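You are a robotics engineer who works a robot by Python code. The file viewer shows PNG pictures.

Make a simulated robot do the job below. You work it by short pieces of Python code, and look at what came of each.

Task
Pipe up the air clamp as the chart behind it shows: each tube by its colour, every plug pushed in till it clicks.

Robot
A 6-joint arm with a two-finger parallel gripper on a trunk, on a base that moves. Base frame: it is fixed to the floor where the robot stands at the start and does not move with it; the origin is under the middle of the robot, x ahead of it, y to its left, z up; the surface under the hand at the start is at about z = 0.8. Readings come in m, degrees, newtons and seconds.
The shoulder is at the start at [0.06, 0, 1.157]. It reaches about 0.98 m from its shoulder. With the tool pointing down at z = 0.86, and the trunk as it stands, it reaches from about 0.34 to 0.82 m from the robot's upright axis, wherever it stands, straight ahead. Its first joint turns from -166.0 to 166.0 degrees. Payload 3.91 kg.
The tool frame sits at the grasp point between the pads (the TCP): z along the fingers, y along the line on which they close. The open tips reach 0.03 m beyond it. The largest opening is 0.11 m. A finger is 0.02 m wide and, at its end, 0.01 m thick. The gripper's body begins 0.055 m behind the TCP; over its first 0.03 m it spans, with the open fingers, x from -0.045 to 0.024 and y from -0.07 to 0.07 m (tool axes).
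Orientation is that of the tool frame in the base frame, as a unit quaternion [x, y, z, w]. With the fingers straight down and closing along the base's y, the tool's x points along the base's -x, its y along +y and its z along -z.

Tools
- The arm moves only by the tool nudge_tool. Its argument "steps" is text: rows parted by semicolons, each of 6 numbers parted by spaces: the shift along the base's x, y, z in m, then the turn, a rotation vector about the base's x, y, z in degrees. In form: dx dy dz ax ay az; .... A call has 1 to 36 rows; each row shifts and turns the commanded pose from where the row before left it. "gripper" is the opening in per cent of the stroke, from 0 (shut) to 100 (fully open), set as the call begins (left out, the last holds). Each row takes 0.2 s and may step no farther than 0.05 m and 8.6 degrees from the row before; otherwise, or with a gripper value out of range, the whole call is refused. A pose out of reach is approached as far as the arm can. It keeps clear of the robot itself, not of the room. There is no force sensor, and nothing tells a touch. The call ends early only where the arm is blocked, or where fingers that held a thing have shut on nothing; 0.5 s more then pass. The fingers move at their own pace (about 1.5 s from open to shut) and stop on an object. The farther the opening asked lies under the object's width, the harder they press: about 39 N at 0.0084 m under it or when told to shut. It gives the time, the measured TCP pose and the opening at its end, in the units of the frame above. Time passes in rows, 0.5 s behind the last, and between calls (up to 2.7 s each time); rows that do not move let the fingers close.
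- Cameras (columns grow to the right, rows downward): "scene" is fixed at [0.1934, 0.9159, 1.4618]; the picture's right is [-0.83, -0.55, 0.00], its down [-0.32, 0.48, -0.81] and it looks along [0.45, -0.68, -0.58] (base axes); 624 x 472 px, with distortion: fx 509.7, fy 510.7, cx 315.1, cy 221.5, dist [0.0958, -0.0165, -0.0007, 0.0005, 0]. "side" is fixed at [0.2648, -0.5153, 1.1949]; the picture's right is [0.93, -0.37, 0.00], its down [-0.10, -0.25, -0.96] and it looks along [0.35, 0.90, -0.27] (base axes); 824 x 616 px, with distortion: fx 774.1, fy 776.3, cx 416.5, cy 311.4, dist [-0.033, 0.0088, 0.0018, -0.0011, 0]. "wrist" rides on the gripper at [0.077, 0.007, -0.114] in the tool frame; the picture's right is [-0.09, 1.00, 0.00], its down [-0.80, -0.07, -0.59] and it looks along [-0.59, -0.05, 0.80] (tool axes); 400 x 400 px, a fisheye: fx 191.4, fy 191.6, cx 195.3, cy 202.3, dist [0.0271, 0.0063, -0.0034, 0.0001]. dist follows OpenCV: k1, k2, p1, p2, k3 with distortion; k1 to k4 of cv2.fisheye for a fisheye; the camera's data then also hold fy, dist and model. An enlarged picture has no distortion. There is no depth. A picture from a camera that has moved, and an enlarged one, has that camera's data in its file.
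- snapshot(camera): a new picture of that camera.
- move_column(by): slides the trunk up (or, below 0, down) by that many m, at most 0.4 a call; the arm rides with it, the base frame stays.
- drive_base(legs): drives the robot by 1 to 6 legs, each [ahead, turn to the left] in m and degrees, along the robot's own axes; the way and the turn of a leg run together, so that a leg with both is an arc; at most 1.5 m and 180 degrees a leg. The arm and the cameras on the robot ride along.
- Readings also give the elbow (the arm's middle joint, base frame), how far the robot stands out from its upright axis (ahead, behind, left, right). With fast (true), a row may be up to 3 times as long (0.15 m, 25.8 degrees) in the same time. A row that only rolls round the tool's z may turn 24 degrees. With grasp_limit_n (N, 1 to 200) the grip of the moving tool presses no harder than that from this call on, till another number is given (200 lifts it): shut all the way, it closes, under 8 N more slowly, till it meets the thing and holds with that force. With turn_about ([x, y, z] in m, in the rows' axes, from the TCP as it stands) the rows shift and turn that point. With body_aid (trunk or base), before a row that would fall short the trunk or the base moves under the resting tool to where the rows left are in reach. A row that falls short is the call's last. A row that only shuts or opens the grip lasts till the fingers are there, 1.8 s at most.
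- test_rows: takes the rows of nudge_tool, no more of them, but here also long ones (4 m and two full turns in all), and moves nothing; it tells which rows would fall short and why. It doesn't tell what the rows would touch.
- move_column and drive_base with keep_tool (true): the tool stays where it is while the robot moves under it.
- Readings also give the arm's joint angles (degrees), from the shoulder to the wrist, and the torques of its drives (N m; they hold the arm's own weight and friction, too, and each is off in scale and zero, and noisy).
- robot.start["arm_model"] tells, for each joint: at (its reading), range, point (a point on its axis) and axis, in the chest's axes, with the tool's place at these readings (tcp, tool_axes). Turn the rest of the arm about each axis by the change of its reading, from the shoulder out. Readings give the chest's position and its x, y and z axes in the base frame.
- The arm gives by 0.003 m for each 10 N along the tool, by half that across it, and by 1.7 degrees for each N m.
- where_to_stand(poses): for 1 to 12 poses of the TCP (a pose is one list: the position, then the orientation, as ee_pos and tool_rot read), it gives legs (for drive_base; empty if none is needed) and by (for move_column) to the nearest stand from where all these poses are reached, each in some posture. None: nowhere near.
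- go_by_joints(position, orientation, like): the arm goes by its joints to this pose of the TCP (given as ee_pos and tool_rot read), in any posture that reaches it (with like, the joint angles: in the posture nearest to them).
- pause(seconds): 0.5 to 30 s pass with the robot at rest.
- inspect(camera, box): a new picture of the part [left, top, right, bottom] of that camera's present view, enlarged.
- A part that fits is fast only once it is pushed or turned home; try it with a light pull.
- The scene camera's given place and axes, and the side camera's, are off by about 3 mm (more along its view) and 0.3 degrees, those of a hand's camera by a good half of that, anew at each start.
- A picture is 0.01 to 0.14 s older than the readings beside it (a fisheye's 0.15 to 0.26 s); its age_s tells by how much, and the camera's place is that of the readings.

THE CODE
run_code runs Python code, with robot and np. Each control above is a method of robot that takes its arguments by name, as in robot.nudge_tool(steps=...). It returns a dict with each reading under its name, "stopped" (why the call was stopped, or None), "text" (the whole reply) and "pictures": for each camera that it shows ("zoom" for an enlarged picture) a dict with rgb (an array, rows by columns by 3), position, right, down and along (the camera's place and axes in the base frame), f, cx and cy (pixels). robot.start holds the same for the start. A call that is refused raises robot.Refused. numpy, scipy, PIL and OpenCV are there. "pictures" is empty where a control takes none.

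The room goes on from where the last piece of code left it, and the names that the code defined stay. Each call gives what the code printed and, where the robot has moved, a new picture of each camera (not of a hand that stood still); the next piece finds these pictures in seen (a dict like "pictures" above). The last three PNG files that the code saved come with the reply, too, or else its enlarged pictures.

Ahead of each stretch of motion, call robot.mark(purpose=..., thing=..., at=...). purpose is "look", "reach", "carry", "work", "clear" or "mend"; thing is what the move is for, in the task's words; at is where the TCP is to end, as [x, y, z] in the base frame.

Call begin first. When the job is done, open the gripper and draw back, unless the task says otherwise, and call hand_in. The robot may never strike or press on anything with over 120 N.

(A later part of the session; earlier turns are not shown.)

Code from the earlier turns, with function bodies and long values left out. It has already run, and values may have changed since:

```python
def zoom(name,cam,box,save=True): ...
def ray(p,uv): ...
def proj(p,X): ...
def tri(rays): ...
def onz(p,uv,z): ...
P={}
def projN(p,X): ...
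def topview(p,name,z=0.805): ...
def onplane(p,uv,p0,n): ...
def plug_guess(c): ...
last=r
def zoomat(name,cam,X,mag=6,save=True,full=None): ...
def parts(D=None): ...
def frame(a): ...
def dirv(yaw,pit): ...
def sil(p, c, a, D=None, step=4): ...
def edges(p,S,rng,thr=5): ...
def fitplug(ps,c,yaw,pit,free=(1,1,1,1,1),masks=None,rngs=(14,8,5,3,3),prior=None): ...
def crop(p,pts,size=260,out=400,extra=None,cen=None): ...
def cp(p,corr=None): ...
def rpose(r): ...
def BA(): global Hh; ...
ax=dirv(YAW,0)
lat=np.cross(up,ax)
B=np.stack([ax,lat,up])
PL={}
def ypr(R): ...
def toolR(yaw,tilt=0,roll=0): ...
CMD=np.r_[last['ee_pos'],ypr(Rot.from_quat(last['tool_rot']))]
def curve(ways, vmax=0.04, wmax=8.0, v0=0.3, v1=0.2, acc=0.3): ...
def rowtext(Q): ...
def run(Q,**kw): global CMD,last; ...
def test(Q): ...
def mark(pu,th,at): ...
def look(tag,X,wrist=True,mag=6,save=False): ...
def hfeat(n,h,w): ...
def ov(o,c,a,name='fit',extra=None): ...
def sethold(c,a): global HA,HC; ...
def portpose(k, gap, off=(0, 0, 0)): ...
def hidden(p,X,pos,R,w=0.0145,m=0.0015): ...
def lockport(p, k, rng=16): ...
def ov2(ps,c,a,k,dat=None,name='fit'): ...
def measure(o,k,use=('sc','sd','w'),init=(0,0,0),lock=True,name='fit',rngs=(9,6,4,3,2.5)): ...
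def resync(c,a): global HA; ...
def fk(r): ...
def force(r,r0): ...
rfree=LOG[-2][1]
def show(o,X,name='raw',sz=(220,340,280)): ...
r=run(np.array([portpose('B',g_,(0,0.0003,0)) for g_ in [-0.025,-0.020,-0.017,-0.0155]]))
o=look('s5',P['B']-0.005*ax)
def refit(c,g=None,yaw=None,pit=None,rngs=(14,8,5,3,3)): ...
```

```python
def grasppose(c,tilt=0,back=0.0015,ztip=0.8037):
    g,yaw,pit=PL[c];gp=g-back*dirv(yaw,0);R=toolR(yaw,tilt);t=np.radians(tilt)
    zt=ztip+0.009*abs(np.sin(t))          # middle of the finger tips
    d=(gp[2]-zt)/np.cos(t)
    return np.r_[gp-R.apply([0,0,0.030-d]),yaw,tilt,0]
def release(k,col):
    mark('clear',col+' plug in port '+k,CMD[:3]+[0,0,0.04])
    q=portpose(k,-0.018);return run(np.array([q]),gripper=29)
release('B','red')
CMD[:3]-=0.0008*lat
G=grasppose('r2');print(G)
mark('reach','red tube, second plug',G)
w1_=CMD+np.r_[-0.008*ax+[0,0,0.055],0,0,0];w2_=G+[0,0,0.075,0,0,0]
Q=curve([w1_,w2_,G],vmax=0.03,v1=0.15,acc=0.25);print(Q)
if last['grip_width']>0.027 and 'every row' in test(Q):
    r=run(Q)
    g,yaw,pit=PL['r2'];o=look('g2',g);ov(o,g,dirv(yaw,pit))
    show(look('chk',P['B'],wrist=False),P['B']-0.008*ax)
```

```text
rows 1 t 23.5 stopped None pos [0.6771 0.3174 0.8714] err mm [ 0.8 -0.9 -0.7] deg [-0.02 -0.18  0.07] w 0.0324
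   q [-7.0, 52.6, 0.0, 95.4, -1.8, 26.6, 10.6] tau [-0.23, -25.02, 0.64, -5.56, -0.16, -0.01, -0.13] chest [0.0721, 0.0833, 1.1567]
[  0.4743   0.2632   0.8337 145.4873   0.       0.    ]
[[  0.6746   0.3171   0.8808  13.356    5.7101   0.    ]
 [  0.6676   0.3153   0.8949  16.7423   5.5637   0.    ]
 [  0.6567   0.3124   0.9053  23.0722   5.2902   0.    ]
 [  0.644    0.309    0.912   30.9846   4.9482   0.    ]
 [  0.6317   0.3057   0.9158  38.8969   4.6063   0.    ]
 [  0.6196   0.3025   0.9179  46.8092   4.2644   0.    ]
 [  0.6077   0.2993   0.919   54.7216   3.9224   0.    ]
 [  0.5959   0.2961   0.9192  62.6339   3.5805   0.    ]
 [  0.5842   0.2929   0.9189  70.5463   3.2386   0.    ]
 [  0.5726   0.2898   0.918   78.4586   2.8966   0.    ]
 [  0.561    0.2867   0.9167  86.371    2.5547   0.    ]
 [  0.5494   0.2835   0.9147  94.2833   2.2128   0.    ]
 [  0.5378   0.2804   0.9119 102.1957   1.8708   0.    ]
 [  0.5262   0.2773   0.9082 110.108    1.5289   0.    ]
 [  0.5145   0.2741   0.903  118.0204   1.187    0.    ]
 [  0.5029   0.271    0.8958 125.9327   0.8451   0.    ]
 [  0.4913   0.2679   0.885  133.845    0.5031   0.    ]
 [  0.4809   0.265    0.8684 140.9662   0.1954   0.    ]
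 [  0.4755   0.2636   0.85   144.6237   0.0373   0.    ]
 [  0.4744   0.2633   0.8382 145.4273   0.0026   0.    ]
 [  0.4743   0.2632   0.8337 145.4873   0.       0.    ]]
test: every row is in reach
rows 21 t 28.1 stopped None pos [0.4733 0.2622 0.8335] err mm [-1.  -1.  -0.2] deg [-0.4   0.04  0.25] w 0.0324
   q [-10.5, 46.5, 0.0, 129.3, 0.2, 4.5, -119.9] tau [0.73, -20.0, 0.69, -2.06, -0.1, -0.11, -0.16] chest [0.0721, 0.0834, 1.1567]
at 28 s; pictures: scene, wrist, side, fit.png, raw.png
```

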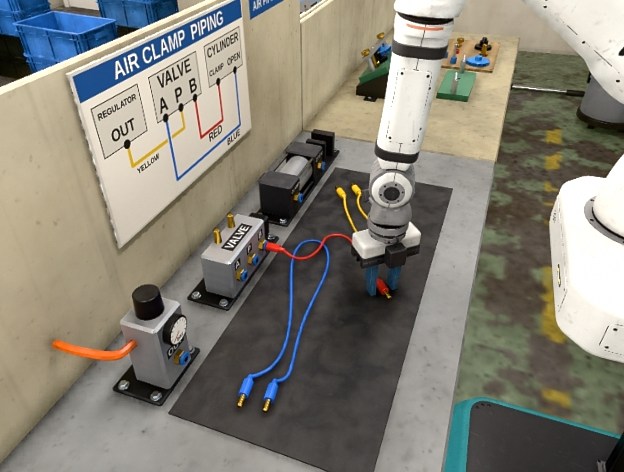

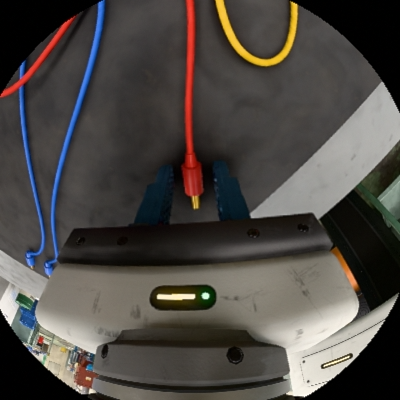

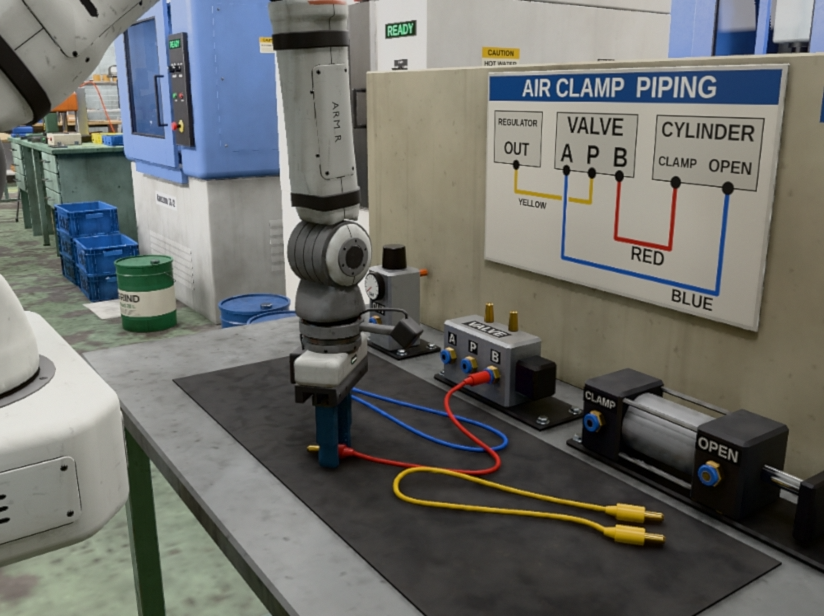

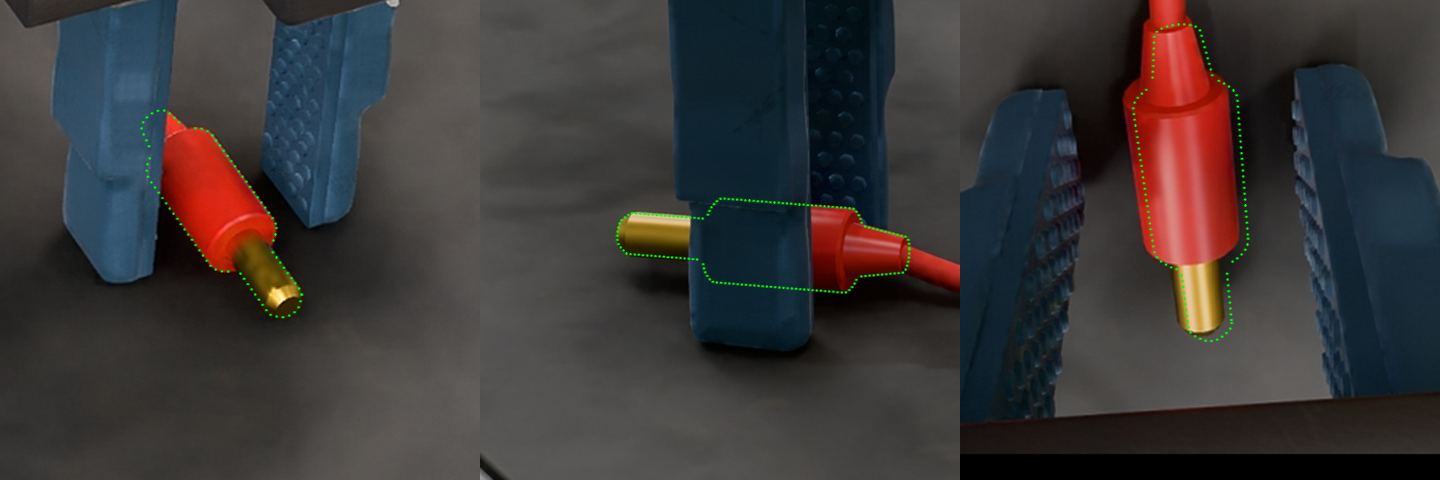

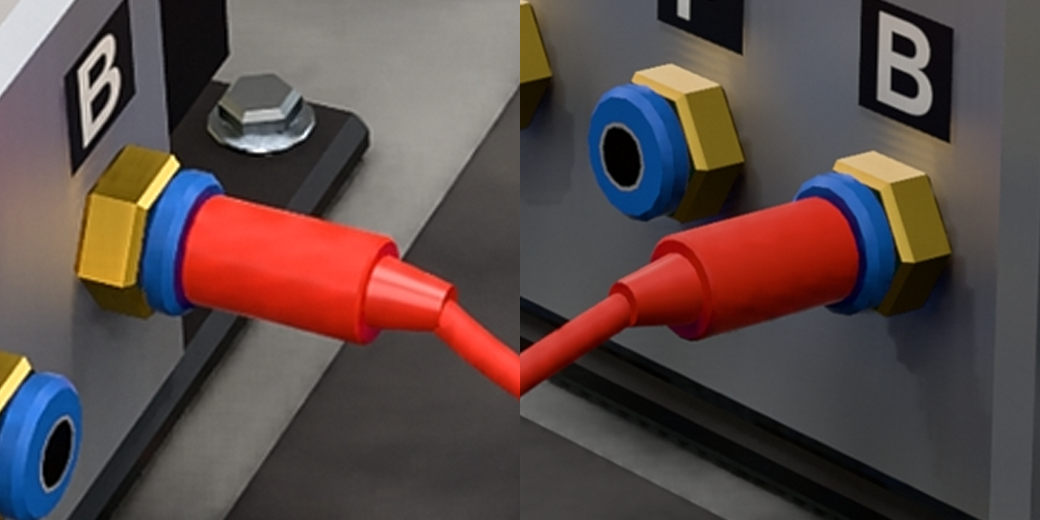

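```python
r=run(np.array([CMD]),gripper=0)
g,yaw,pit=PL['r2'];sethold(g,dirv(yaw,pit))
T=portpose('CLAMP',0.006)
mark('carry','red tube plug to cylinder port CLAMP',T)
w1_=CMD+[0,-0.01,0.11,0,0,0]
wm=np.r_[0.53,0.14,0.975,70,T[4]/2,0]
w2_=portpose('CLAMP',0.06,(0,0,0.010));w2_[3]+=3
Q=curve([w1_,wm,w2_,T],vmax=0.03);print(Q)
if 0.011<r['grip_width']<0.016 and 'every row' in test(Q):
    r=run(Q);rfree=r
    o=look('s1',P['CLAMP']-0.02*ax);c,a=measure(o,'CLAMP',('sc','w'));c,a=measure(o,'CLAMP')
```

```text
rows 1 t 29.1 stopped None pos [0.4738 0.2624 0.8336] err mm [-0.5 -0.8 -0.1] deg [0.07 0.19 0.18] w 0.0135
   q [-10.5, 46.3, 0.0, 129.3, 0.0, 4.6, -120.2] tau [0.27, -19.86, 0.64, -1.86, -0.02, 0.0, -0.19] chest [0.0721, 0.0833, 1.1567]
in hand [-1.5     0.     23.8848] [-0.9996  0.      0.0296]
[[  0.4743   0.2623   0.8426 145.4232   0.0007   0.    ]
 [  0.4747   0.2599   0.8603 144.8675   0.007    0.    ]
 [  0.4763   0.2543   0.8866 142.6953   0.0314   0.    ]
 [  0.4801   0.2444   0.9144 137.6387   0.0882   0.    ]
 [  0.4858   0.231    0.9363 129.8268   0.1759   0.    ]
 [  0.4917   0.2182   0.9487 121.869    0.2653   0.    ]
 [  0.4976   0.2059   0.956  113.9112   0.3547   0.    ]
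 [  0.5035   0.194    0.9601 105.9534   0.4442   0.    ]
 [  0.51     0.1826   0.9624  97.9957   0.5356   0.    ]
 [  0.5173   0.1721   0.9633  90.038    0.63     0.    ]
 [  0.5257   0.1625   0.9627  82.0803   0.7277   0.    ]
 [  0.5352   0.154    0.9602  74.1227   0.8291   0.    ]
 [  0.5459   0.1466   0.9559  66.1651   0.9347   0.    ]
 [  0.5581   0.1406   0.9492  58.2076   1.0449   0.    ]
 [  0.5718   0.1361   0.9401  50.2502   1.1605   0.    ]
 [  0.5875   0.1334   0.9279  42.2928   1.2823   0.    ]
 [  0.6054   0.1319   0.9143  34.3355   1.4057   0.    ]
 [  0.6267   0.1314   0.9003  26.3782   1.5255   0.    ]
 [  0.6528   0.1326   0.8866  19.0002   1.6302   0.    ]
 [  0.675    0.1353   0.8781  14.8743   1.6811   0.    ]
 [  0.6891   0.138    0.8743  13.2957   1.6948   0.    ]
 [  0.6949   0.1392   0.8731  12.9      1.6961   0.    ]]
test: every row is in reach
rows 22 t 33.9 stopped None pos [0.6949 0.1383 0.8739] err mm [ 0.  -0.9  0.8] deg [ 0.08 -0.05  0.27] w 0.0135
   q [11.1, 51.5, 0.0, 97.5, 0.9, 29.3, -9.8] tau [-0.18, -24.87, 0.66, -5.09, -0.14, -0.11, -0.15] chest [0.0721, 0.0833, 1.1567]
wrist lock (np.float64(-9.4), np.float64(4.8), np.float64(0.49))
tip-port mm [-7.47  0.36  0.48] body-expected [-1.47  0.1   0.33] yaw,pit 0.48 0.28 res 0.5 [26, 63]
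wrist lock (np.float64(-9.4), np.float64(4.8), np.float64(0.49))
tip-port mm [-5.05  0.05 -0.09] body-expected [ 0.95 -0.29  0.13] yaw,pit 0.63 -0.41 res 0.34 [31, 45, 30]
at 34 s; pictures: scene, wrist, side, fit.png
```

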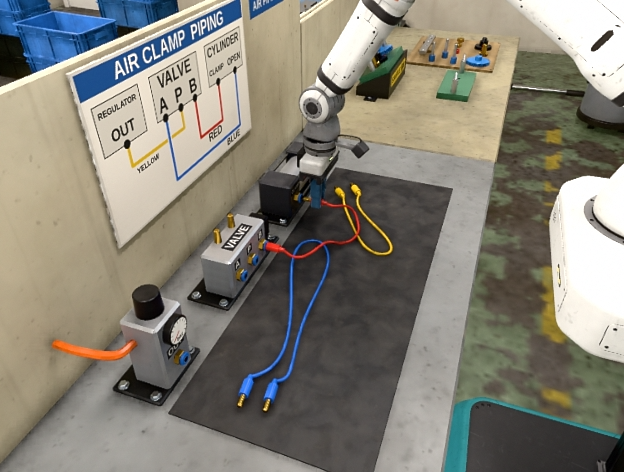

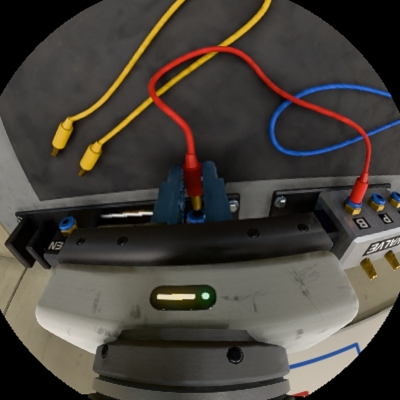

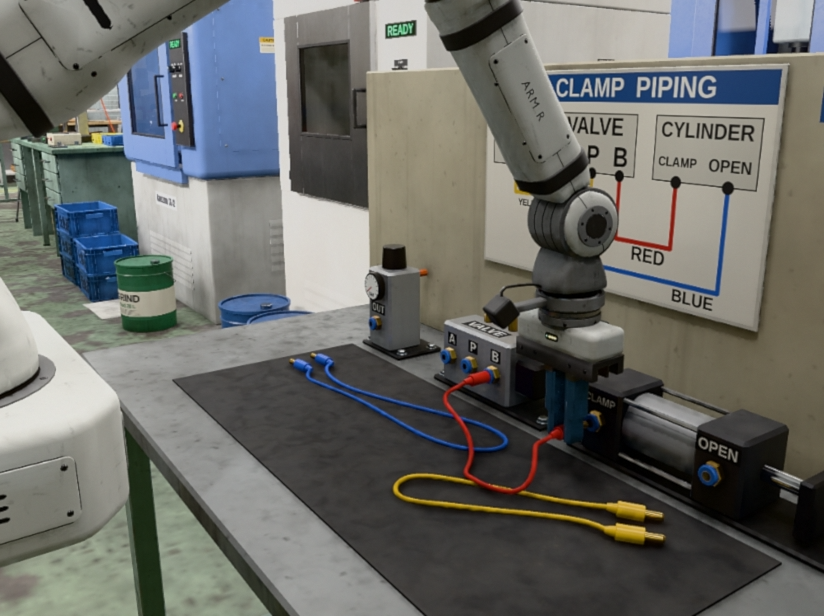

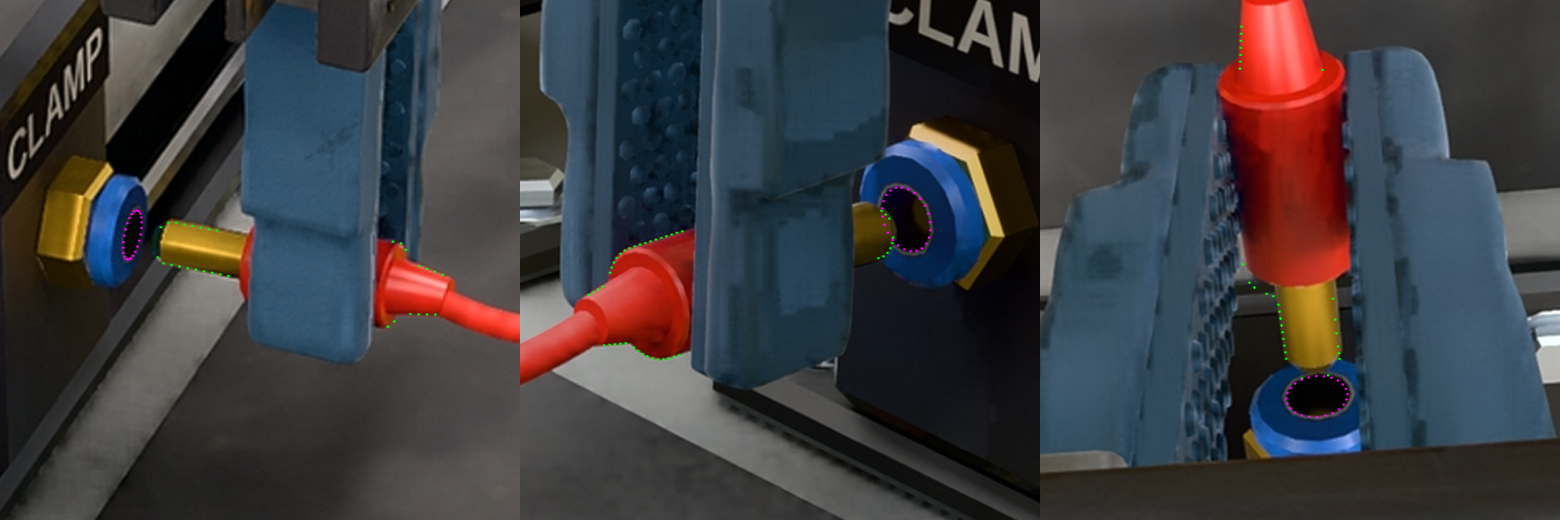

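```python
for n in ['sc','sd']: print(n,lockport(cp(o[n]),'CLAMP',5)[1])
for use in [('sc','sd'),('sd','w'),('sc','w'),('sc','sd','w')]:
    print(use);c,a=measure(o,'CLAMP',use,init=(-0.001,0,0.0003),rngs=(5,4,3,2.5))
```

```text
sc (np.float64(-0.4), np.float64(-0.0), np.float64(0.26))
sd (np.float64(-0.7), np.float64(-1.4), np.float64(0.48))
('sc', 'sd')
tip-port mm [-4.87 -0.24  0.02] body-expected [ 1.13 -0.29  0.12] yaw,pit 0.08 -0.18 res 0.48 [30, 49]
('sd', 'w')
wrist lock (np.float64(-9.4), np.float64(4.8), np.float64(0.49))
tip-port mm [-7.15  0.2   0.02] body-expected [-1.15  0.01 -0.01] yaw,pit 0.35 0.06 res 0.77 [21, 61]
('sc', 'w')
wrist lock (np.float64(-9.4), np.float64(4.8), np.float64(0.49))
tip-port mm [-7.47  0.36  0.48] body-expected [-1.47  0.1   0.32] yaw,pit 0.49 0.3 res 0.51 [26, 63]
('sc', 'sd', 'w')
wrist lock (np.float64(-9.4), np.float64(4.8), np.float64(0.49))
tip-port mm [-7.12  0.19  0.02] body-expected [-1.11 -0.01  0.05] yaw,pit 0.37 -0.06 res 0.79 [27, 21, 62]
at 34 s; pictures: fit.png
```

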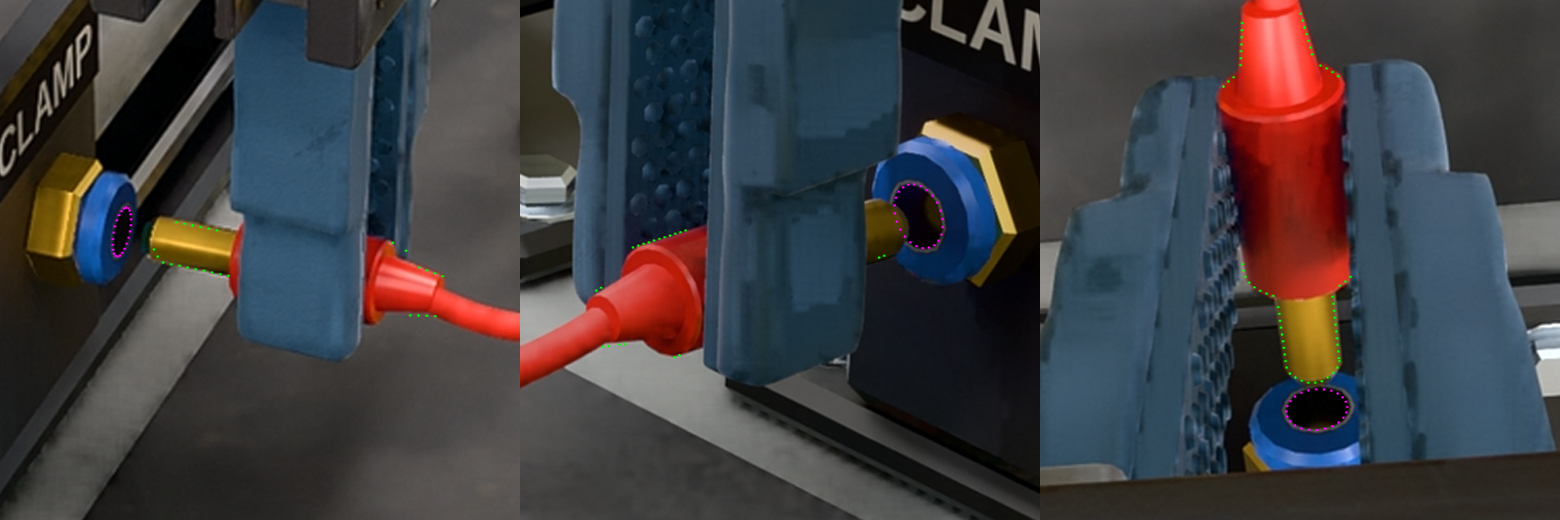

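```python
o=look('s1',P['CLAMP']-0.02*ax)
for use in [('sc','sd'),('sd','w'),('sc','w'),('sc','sd','w')]:
    print(use);c,a=measure(o,'CLAMP',use,init=(0.001,0,0))
```

```text
('sc', 'sd')
tip-port mm [-4.89 -0.21  0.04] body-expected [ 1.11 -0.3   0.14] yaw,pit 0.16 -0.19 res 0.46 [29, 49]
('sd', 'w')
wrist lock (np.float64(-9.7), np.float64(4.8), np.float64(0.48))
tip-port mm [-5.08  0.34 -0.69] body-expected [ 0.93 -0.2  -0.02] yaw,pit 1.0 -1.25 res 0.45 [44, 37]
('sc', 'w')
wrist lock (np.float64(-9.7), np.float64(4.8), np.float64(0.48))
tip-port mm [-7.48  0.43  0.52] body-expected [-1.48  0.18  0.38] yaw,pit 0.46 0.26 res 0.52 [26, 62]
('sc', 'sd', 'w')
wrist lock (np.float64(-9.7), np.float64(4.8), np.float64(0.48))
tip-port mm [-5.05  0.04 -0.09] body-expected [ 0.95 -0.29  0.13] yaw,pit 0.6 -0.4 res 0.29 [31, 45, 25]
at 34 s; pictures: fit.png
```

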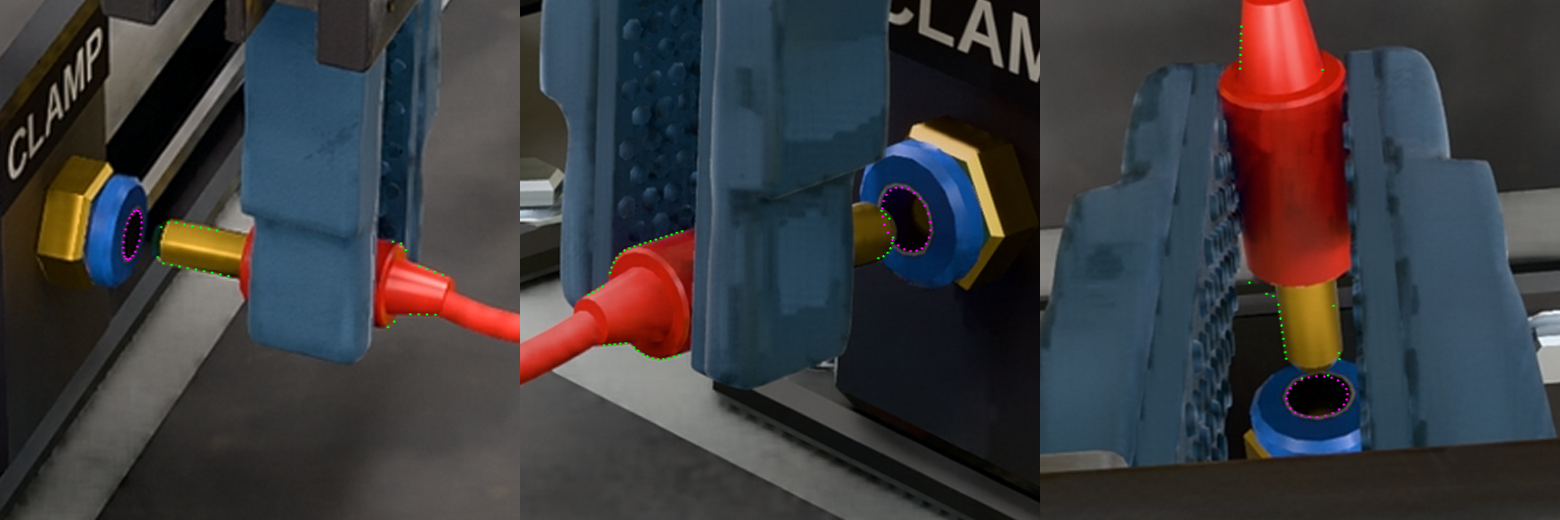

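```python
c,a=measure(o,'CLAMP',('sc','sd'),init=(0.001,0,0))
def insert(k,col,c,a,use=('sc','sd'),deep=-0.030):
    global rfree
    R=toolR(*CMD[3:]);d=B@(c+0.031*a-(CMD[:3]+R.apply(HC+0.031*HA)));d[0]*=0.5;CMD[:3]+=d@B;print('resync',np.round(d*1000,2))
    mark('work','push %s plug into port %s'%(col,k),portpose(k,-0.018))
    r=run(np.array([portpose(k,g_) for g_ in [0.0035,0.001,-0.002,-0.005,-0.008]]));F=force(r,rfree)
    if F[0]>9: print('does not enter');return False
    r=run(np.array([portpose(k,g_) for g_ in [-0.012,-0.017,-0.021,-0.025,-0.028,deep]]));F=force(r,rfree)
    o=look('s4',P[k]-0.005*ax,wrist=False);c,a=measure(o,k,use,init=(deep+0.0182,0,0),name='fit_push')
    depth=(c+0.031*a-P[k])@ax
    if depth<0.0175: print('not home');return False
    return pull(k,col,use)
def pull(k,col,use=('sc','sd'),to=-0.015):
    mark('work','light pull on %s plug in port %s'%(col,k),portpose(k,-0.018))
    r=run(np.array([portpose(k,g_) for g_ in [-0.025,-0.020,to-0.0015,to]]));force(r,rfree)
    o=look('s5',P[k]-0.005*ax);c,a=measure(o,k,use,init=(to+0.0182,0,0));show(o,P[k]-0.008*ax)
    return True
insert('CLAMP','red',c,a)
```

```text
tip-port mm [-4.89 -0.21  0.04] body-expected [ 1.11 -0.3   0.14] yaw,pit 0.16 -0.19 res 0.46 [29, 49]
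resync [ 0.56 -0.21  0.04]
rows 5 t 35.3 stopped None pos [0.704  0.1414 0.8724] err mm [-4.5 -0.9 -0.7] deg [-0.27 -0.18  0.18] w 0.0135
   q [10.8, 52.6, 0.0, 94.8, 0.6, 31.1, -9.1] tau [-2.89, -25.34, 0.61, -7.18, 0.2, -0.94, -0.21] chest [0.0713, 0.0839, 1.1565]
force on plug (along, left, up) [ 4.6  3.6 -0.9]
rows 6 t 36.9 stopped None pos [0.7174 0.1448 0.8746] err mm [-12.5  -2.5   1.5] deg [-0.38 -1.68  0.11] w 0.0135
   q [10.5, 54.5, 0.0, 90.3, 0.1, 35.2, -8.3] tau [-5.32, -31.74, 0.68, -17.65, 0.62, -7.05, -0.16] chest [0.0686, 0.0818, 1.1575]
force on plug (along, left, up) [30.8  3.5 -5.7]
tip-port mm [18.21 -0.04 -0.54] body-expected [-11.78   0.02   0.42] yaw,pit -0.11 -1.79 res 0.02 [17, 35]
rows 4 t 37.8 stopped None pos [0.7164 0.1442 0.8725] err mm [ 1.1  0.3 -0.6] deg [-0.38  0.04  0.04] w 0.0135
   q [10.6, 53.5, 0.0, 92.5, 0.4, 32.3, -8.6] tau [0.11, -25.24, 0.68, -3.88, 0.06, 0.89, -0.2] chest [0.0733, 0.0838, 1.1561]
force on plug (along, left, up) [-4.5  0.7  3.3]
tip-port mm [18.21 -0.18 -0.18] body-expected [ 3.21  0.03 -0.32] yaw,pit -0.38 0.27 res 0.45 [14, 36]
at 38 s; pictures: scene, wrist, side, fit_push.png, fit.png, raw.png
```

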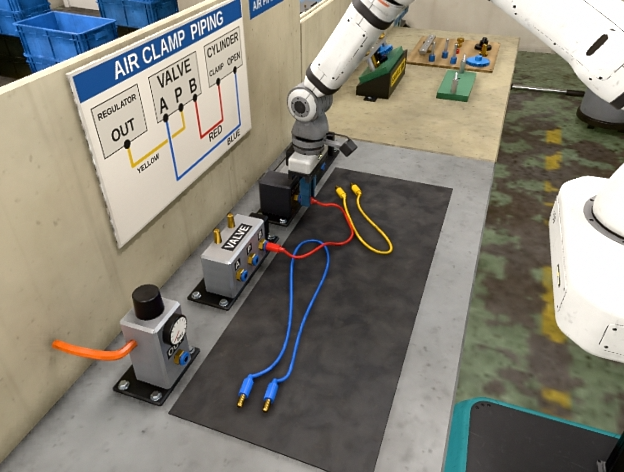

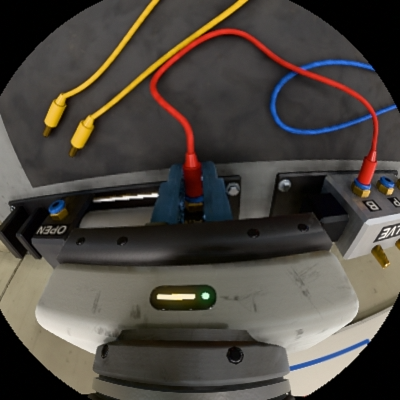

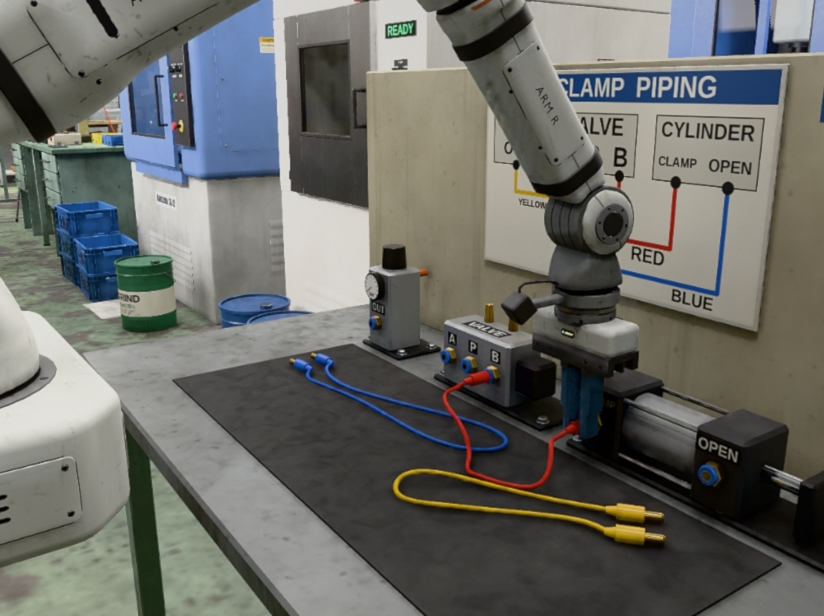

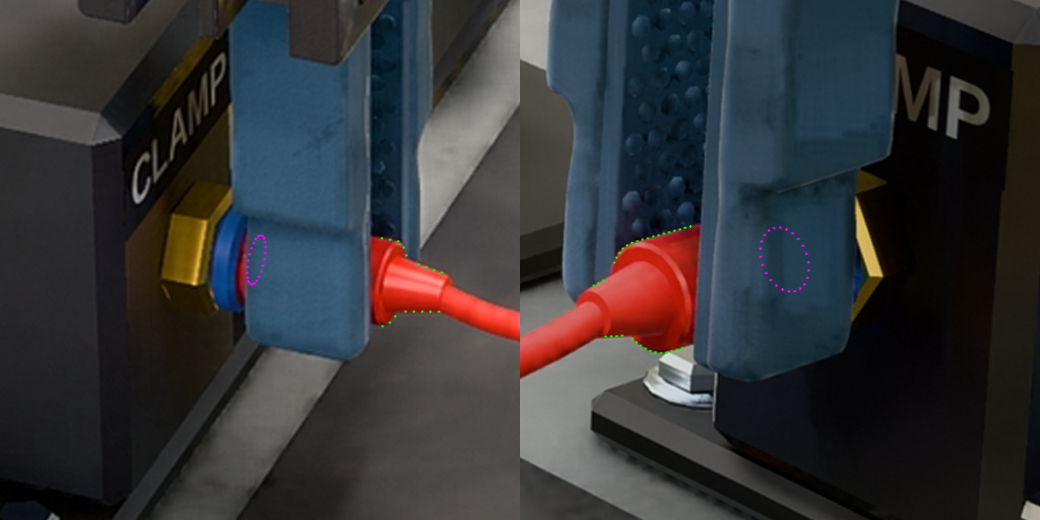

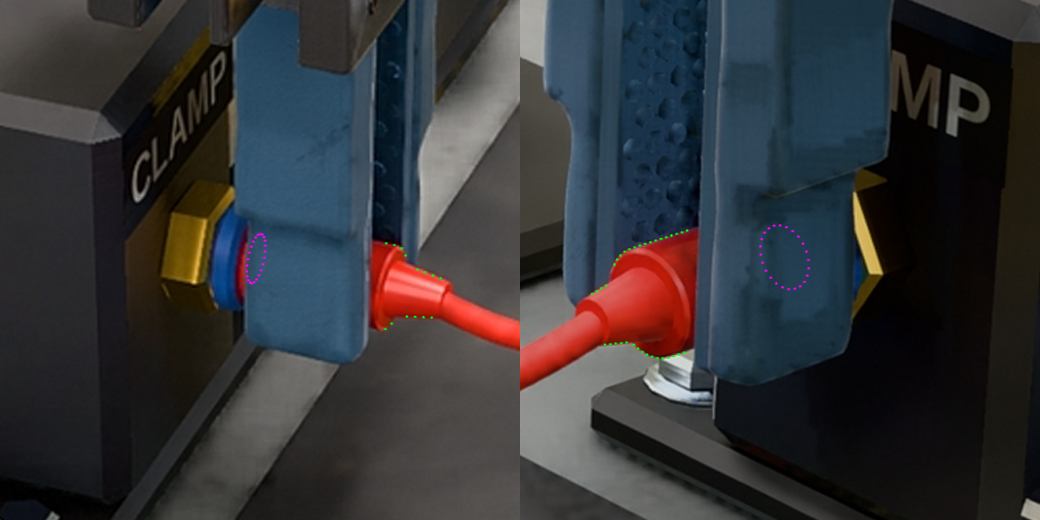

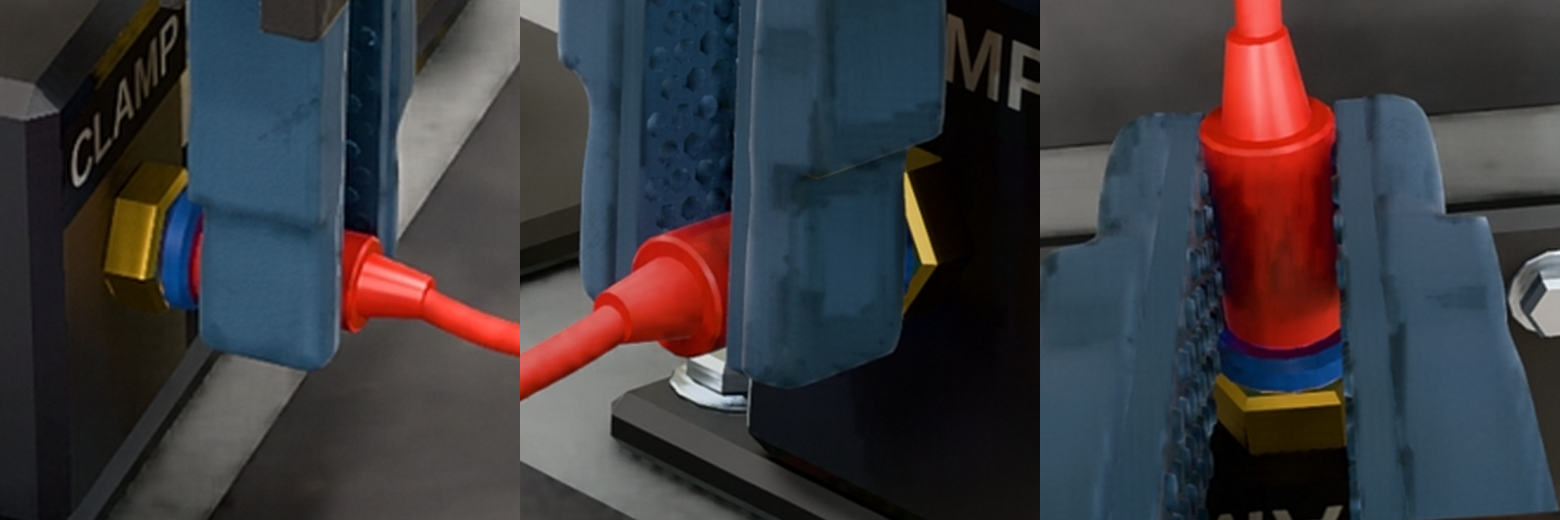

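```python
refit('y1')
release('CLAMP','red')
CMD[:3]-=0.0008*ax
G=grasppose('y1',6);print(G)
mark('reach','yellow tube, first plug',G)
w1_=CMD+np.r_[-0.008*ax+[0,0,0.055],0,0,0];w2_=G+[-0.004,0.003,0.085,0,0,0]
Q=curve([w1_,w2_,G],vmax=0.028,v1=0.12,acc=0.22);print(Q)
if last['grip_width']>0.027 and 'every row' in test(Q):
    r=run(Q)
    g,yaw,pit=PL['y1'];o=look('g2',g);ov(o,g,dirv(yaw,pit))
    show(look('chk',P['CLAMP'],wrist=False),P['CLAMP']-0.008*ax)
```

```text
y1 [0.7026 0.0284 0.8097] [-36.47  -0.65   0.03] moved [0.3 0.2 0. ]
rows 1 t 38.7 stopped None pos [0.7169 0.1445 0.8721] err mm [-1.4 -0.1 -1. ] deg [-0.27  0.15  0.03] w 0.0321
   q [10.6, 53.6, 0.0, 92.4, 0.4, 32.2, -8.7] tau [0.45, -25.4, 0.69, -5.64, 0.01, -0.05, -0.2] chest [0.0728, 0.0837, 1.1562]
[  0.6993   0.0308   0.8345 -36.4741   6.       0.    ]
[[  0.7163   0.1438   0.8808  12.7678   1.7076   0.    ]
 [  0.7142   0.1412   0.894   11.7661   1.7949   0.    ]
 [  0.7106   0.1322   0.9105   7.9335   2.129    0.    ]
 [  0.7069   0.1161   0.921    0.7981   2.751    0.    ]
 [  0.7041   0.0996   0.924   -6.6347   3.3989   0.    ]
 [  0.7019   0.0832   0.9232 -14.0674   4.0468   0.    ]
 [  0.6999   0.0666   0.9179 -21.5001   4.6947   0.    ]
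 [  0.6983   0.0499   0.9039 -28.9081   5.3405   0.    ]
 [  0.6979   0.038    0.8807 -33.929    5.7781   0.    ]
 [  0.6983   0.0333   0.861  -35.7657   5.9383   0.    ]
 [  0.6988   0.0315   0.8465 -36.3425   5.9885   0.    ]
 [  0.6992   0.0309   0.8376 -36.4655   5.9993   0.    ]
 [  0.6993   0.0308   0.8345 -36.4741   6.       0.    ]]
test: every row is in reach
rows 13 t 41.7 stopped None pos [0.6983 0.0319 0.8338] err mm [-1.   1.1 -0.7] deg [-0.07  0.02  0.06] w 0.0321
   q [20.5, 55.8, 0.0, 97.0, -8.2, 22.2, 38.4] tau [0.42, -24.61, 0.65, -5.09, -0.16, -0.19, -0.14] chest [0.0726, 0.0831, 1.1554]
at 42 s; pictures: scene, wrist, side, fit_y1.png, fit.png, raw.png
```

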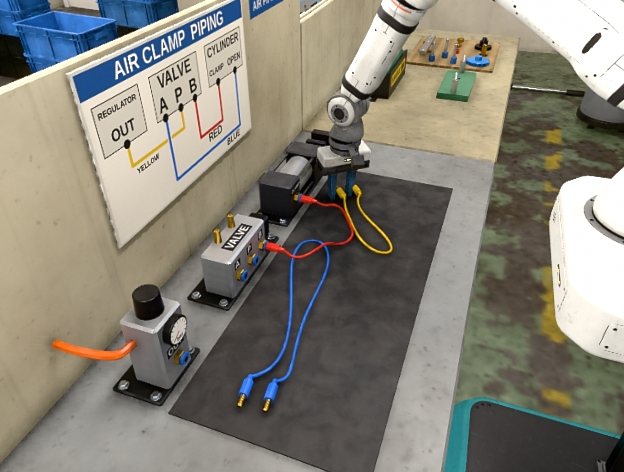

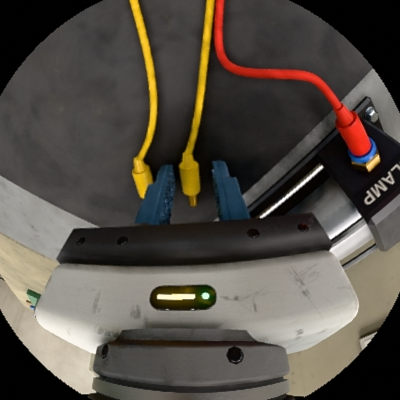

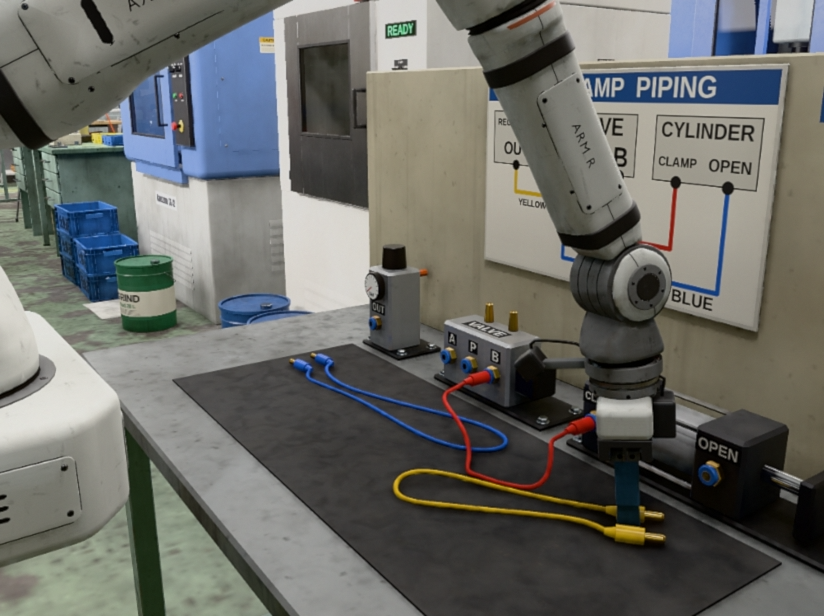

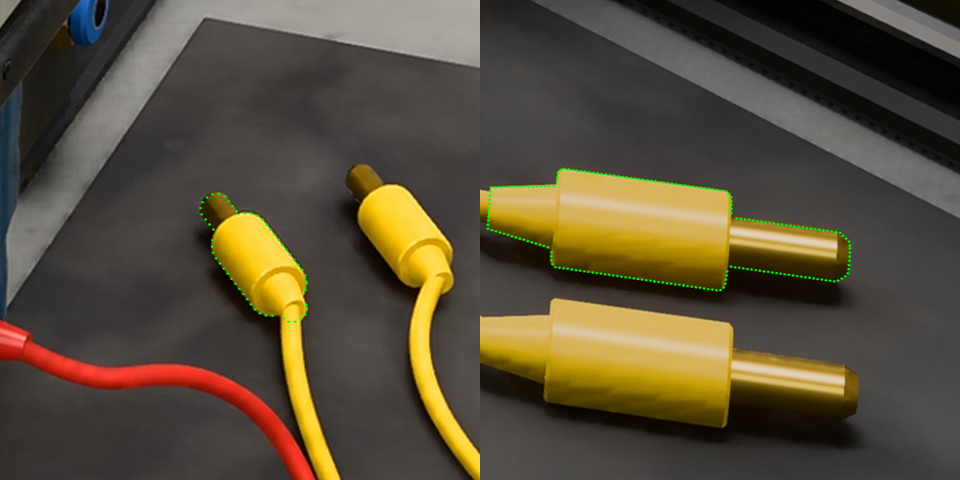

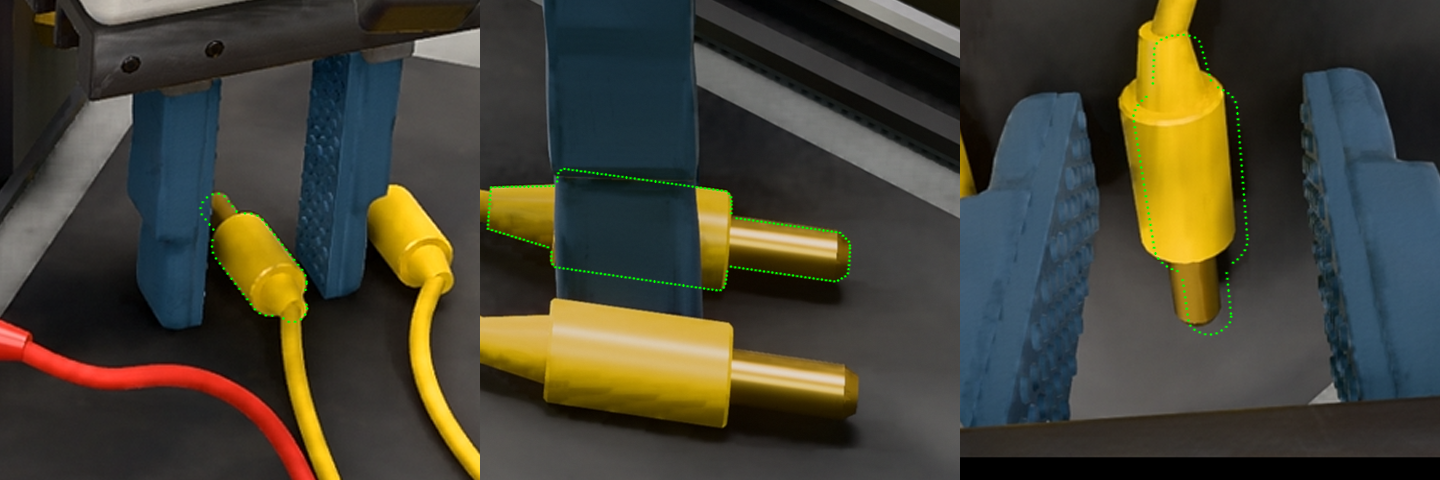

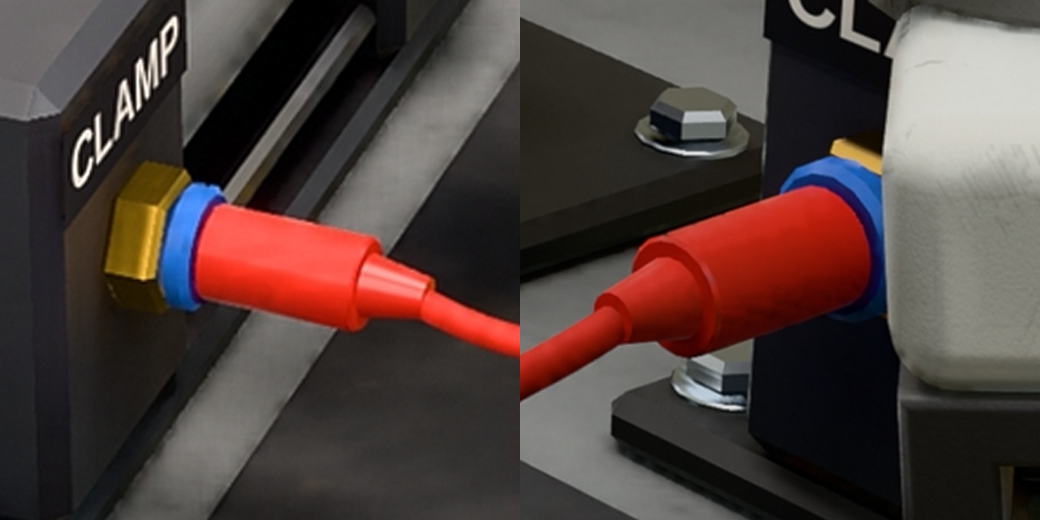

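```python
r=run(np.array([CMD]),gripper=0)
g,yaw,pit=PL['y1'];sethold(g,dirv(yaw,pit))
T=portpose('P',0.006)
mark('carry','yellow tube plug to valve port P',T)
w1_=CMD+[-0.008,0.006,0.085,0,0,0]
wm=np.r_[0.60,0.22,0.935,-5,T[4],0]
w2_=portpose('P',0.055,(0,0,0.018))
Q=curve([w1_,wm,w2_,T],vmax=0.035,v1=0.07,acc=0.2);print(Q)
if 0.011<r['grip_width']<0.016 and 'every row' in test(Q):
    r=run(Q);rfree=r
    o=look('s1',P['P']-0.02*ax);c,a=measure(o,'P',('sc','sd'));c,a=measure(o,'P')
```

```text
rows 1 t 42.4 stopped None pos [0.6984 0.0319 0.8334] err mm [-0.9  1.1 -1.1] deg [0.07 0.12 0.08] w 0.0134
   q [20.5, 55.8, 0.0, 97.0, -8.2, 22.2, 38.4] tau [0.22, -25.33, 0.65, -4.96, -0.1, -0.15, -0.16] chest [0.0726, 0.0831, 1.1554]
in hand [-1.4918  0.     25.1189] [-0.9933  0.      0.1158]
[[  0.6982   0.0318   0.8445 -36.4167   6.0012   0.    ]
 [  0.6956   0.0352   0.8607 -36.0347   6.009    0.    ]
 [  0.6901   0.0439   0.8818 -34.7888   6.0347   0.    ]
 [  0.6798   0.062    0.9036 -31.9165   6.0938   0.    ]
 [  0.6659   0.0885   0.9187 -27.5291   6.1841   0.    ]
 [  0.651    0.1177   0.926  -22.564    6.2862   0.    ]
 [  0.6363   0.1479   0.9286 -17.4101   6.3901   0.    ]
 [  0.6229   0.1788   0.9293 -12.2442   6.4834   0.    ]
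 [  0.6115   0.2104   0.9279  -7.1085   6.5613   0.    ]
 [  0.6028   0.2426   0.9238  -2.0721   6.6182   0.    ]
 [  0.5977   0.275    0.9163   2.7316   6.6463   0.    ]
 [  0.5981   0.3067   0.9052   7.1483   6.6477   0.    ]
 [  0.6061   0.3323   0.8938  10.4635   6.6477   0.    ]
 [  0.6193   0.3478   0.8844  12.1962   6.6477   0.    ]
 [  0.6319   0.3549   0.8782  12.7848   6.6477   0.    ]
 [  0.64     0.3575   0.8749  12.8954   6.6477   0.    ]
 [  0.6421   0.358    0.8741  12.9      6.6477   0.    ]]
test: every row is in reach
rows 17 t 46.3 stopped None pos [0.6433 0.3584 0.8733] err mm [ 1.2  0.4 -0.8] deg [-0.13  0.27 -0.08] w 0.0134
   q [-12.6, 50.8, 0.0, 99.6, -4.6, 23.1, 19.1] tau [0.21, -24.28, 0.63, -5.54, -0.14, -0.09, -0.14] chest [0.0726, 0.0832, 1.1554]
tip-port mm [-5.24  0.67 -0.01] body-expected [ 0.76  0.73 -0.2 ] yaw,pit -0.1 0.35 res 0.51 [40, 51]
wrist lock (np.float64(-7.7), np.float64(1.2), np.float64(0.47))
tip-port mm [-5.56  0.16 -0.18] body-expected [ 0.44  0.53 -0.27] yaw,pit -0.69 0.16 res 0.59 [39, 43, 44]
at 47 s; pictures: scene, wrist, side, fit.png
```

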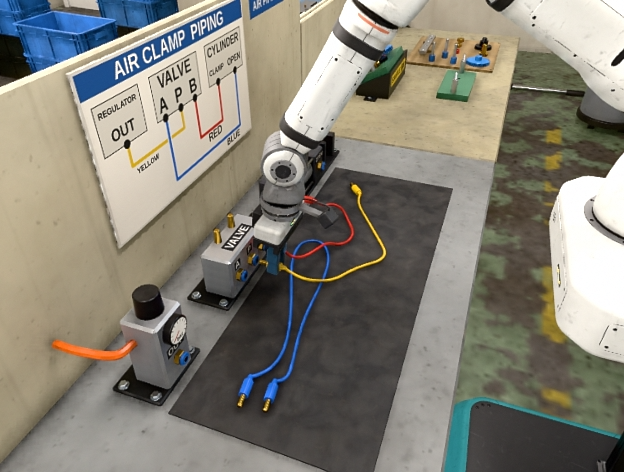

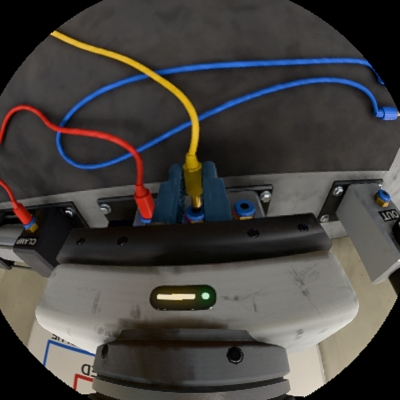

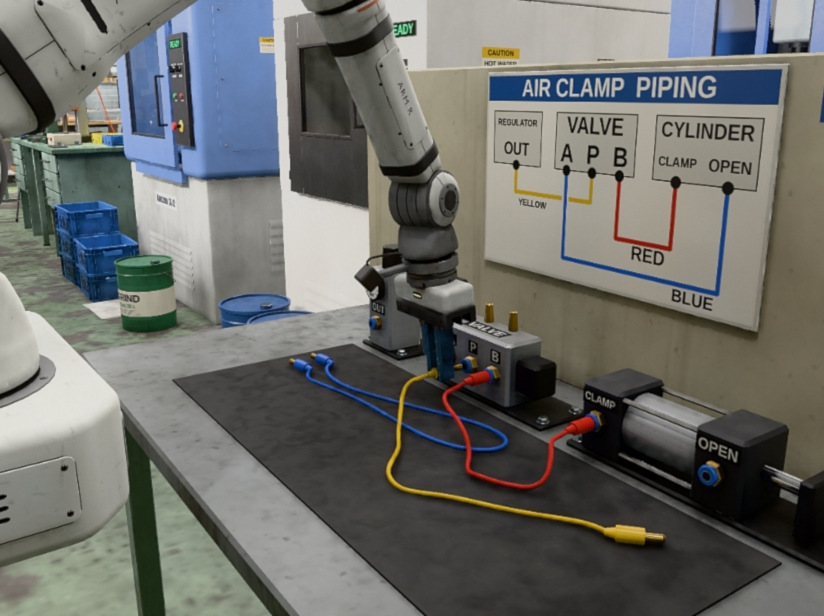

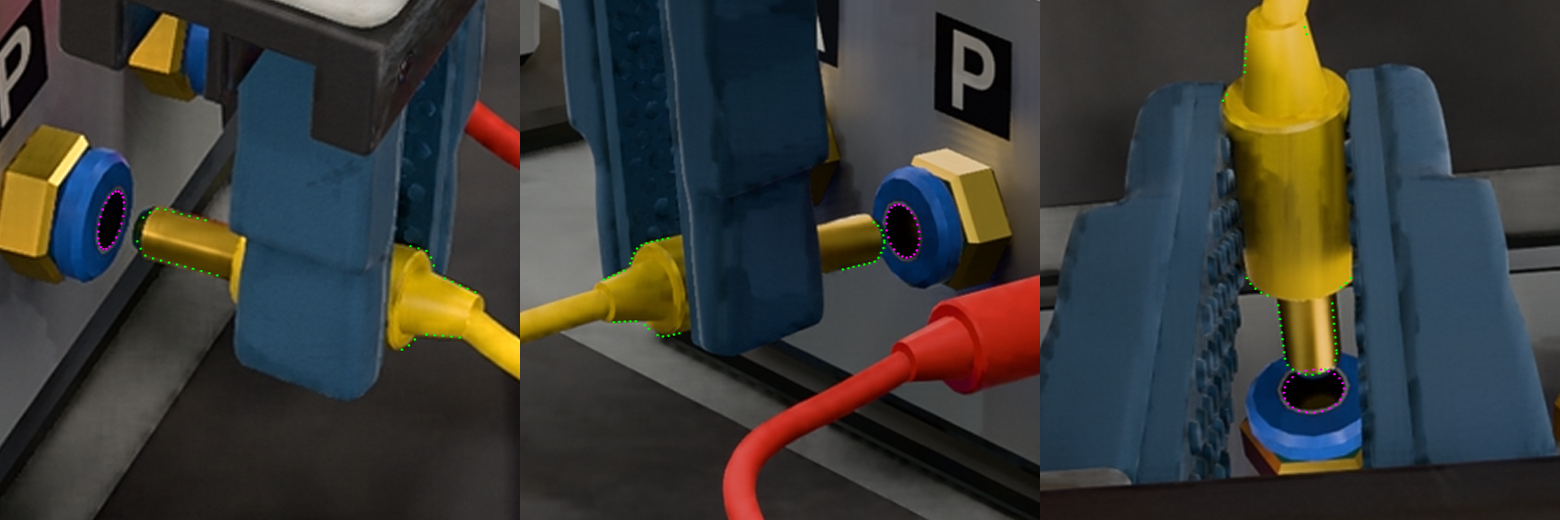

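```python
pull.__defaults__=(('sc','sd'),-0.0145)
insert('P','yellow',c,a)
```

```text
resync [ 0.22  0.16 -0.18]
rows 5 t 47.8 stopped None pos [0.6537 0.3607 0.8734] err mm [-2.1 -0.5 -0.7] deg [-0.24 -0.2  -0.14] w 0.0134
   q [-12.2, 51.9, 0.0, 96.8, -4.1, 25.1, 18.3] tau [-0.66, -26.84, 0.73, -8.02, -0.18, -1.37, -0.17] chest [0.0723, 0.083, 1.1554]
force on plug (along, left, up) [4.5 2.4 1.2]
rows 6 t 49.3 stopped None pos [0.6658 0.363  0.8738] err mm [-11.4  -3.1  -0.3] deg [-0.24 -1.39 -0.47] w 0.0134
   q [-11.9, 53.7, 0.0, 92.6, -3.6, 28.9, 17.3] tau [3.71, -31.31, 0.69, -17.44, -0.62, -6.97, -0.2] chest [0.0698, 0.0824, 1.155]
force on plug (along, left, up) [30.3  1.9 -6.2]
tip-port mm [18.3   0.19  0.26] body-expected [-11.7    0.26   0.33] yaw,pit -0.13 -0.14 res 0.47 [19, 29]
rows 4 t 50.2 stopped None pos [0.6646 0.3638 0.8721] err mm [ 2.5  1.2 -2. ] deg [-0.46  0.13 -0.28] w 0.0133
   q [-12.0, 52.7, 0.0, 94.7, -4.3, 26.0, 18.3] tau [-3.57, -25.84, 0.68, -3.97, 0.24, 0.76, -0.19] chest [0.0733, 0.0814, 1.1567]
force on plug (along, left, up) [-6.6  4.5  4.9]
tip-port mm [18.17  0.15  0.25] body-expected [ 3.67  0.24 -0.34] yaw,pit -0.17 1.09 res 0.14 [18, 28]
at 50 s; pictures: scene, wrist, side, fit_push.png, fit.png, raw.png
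```

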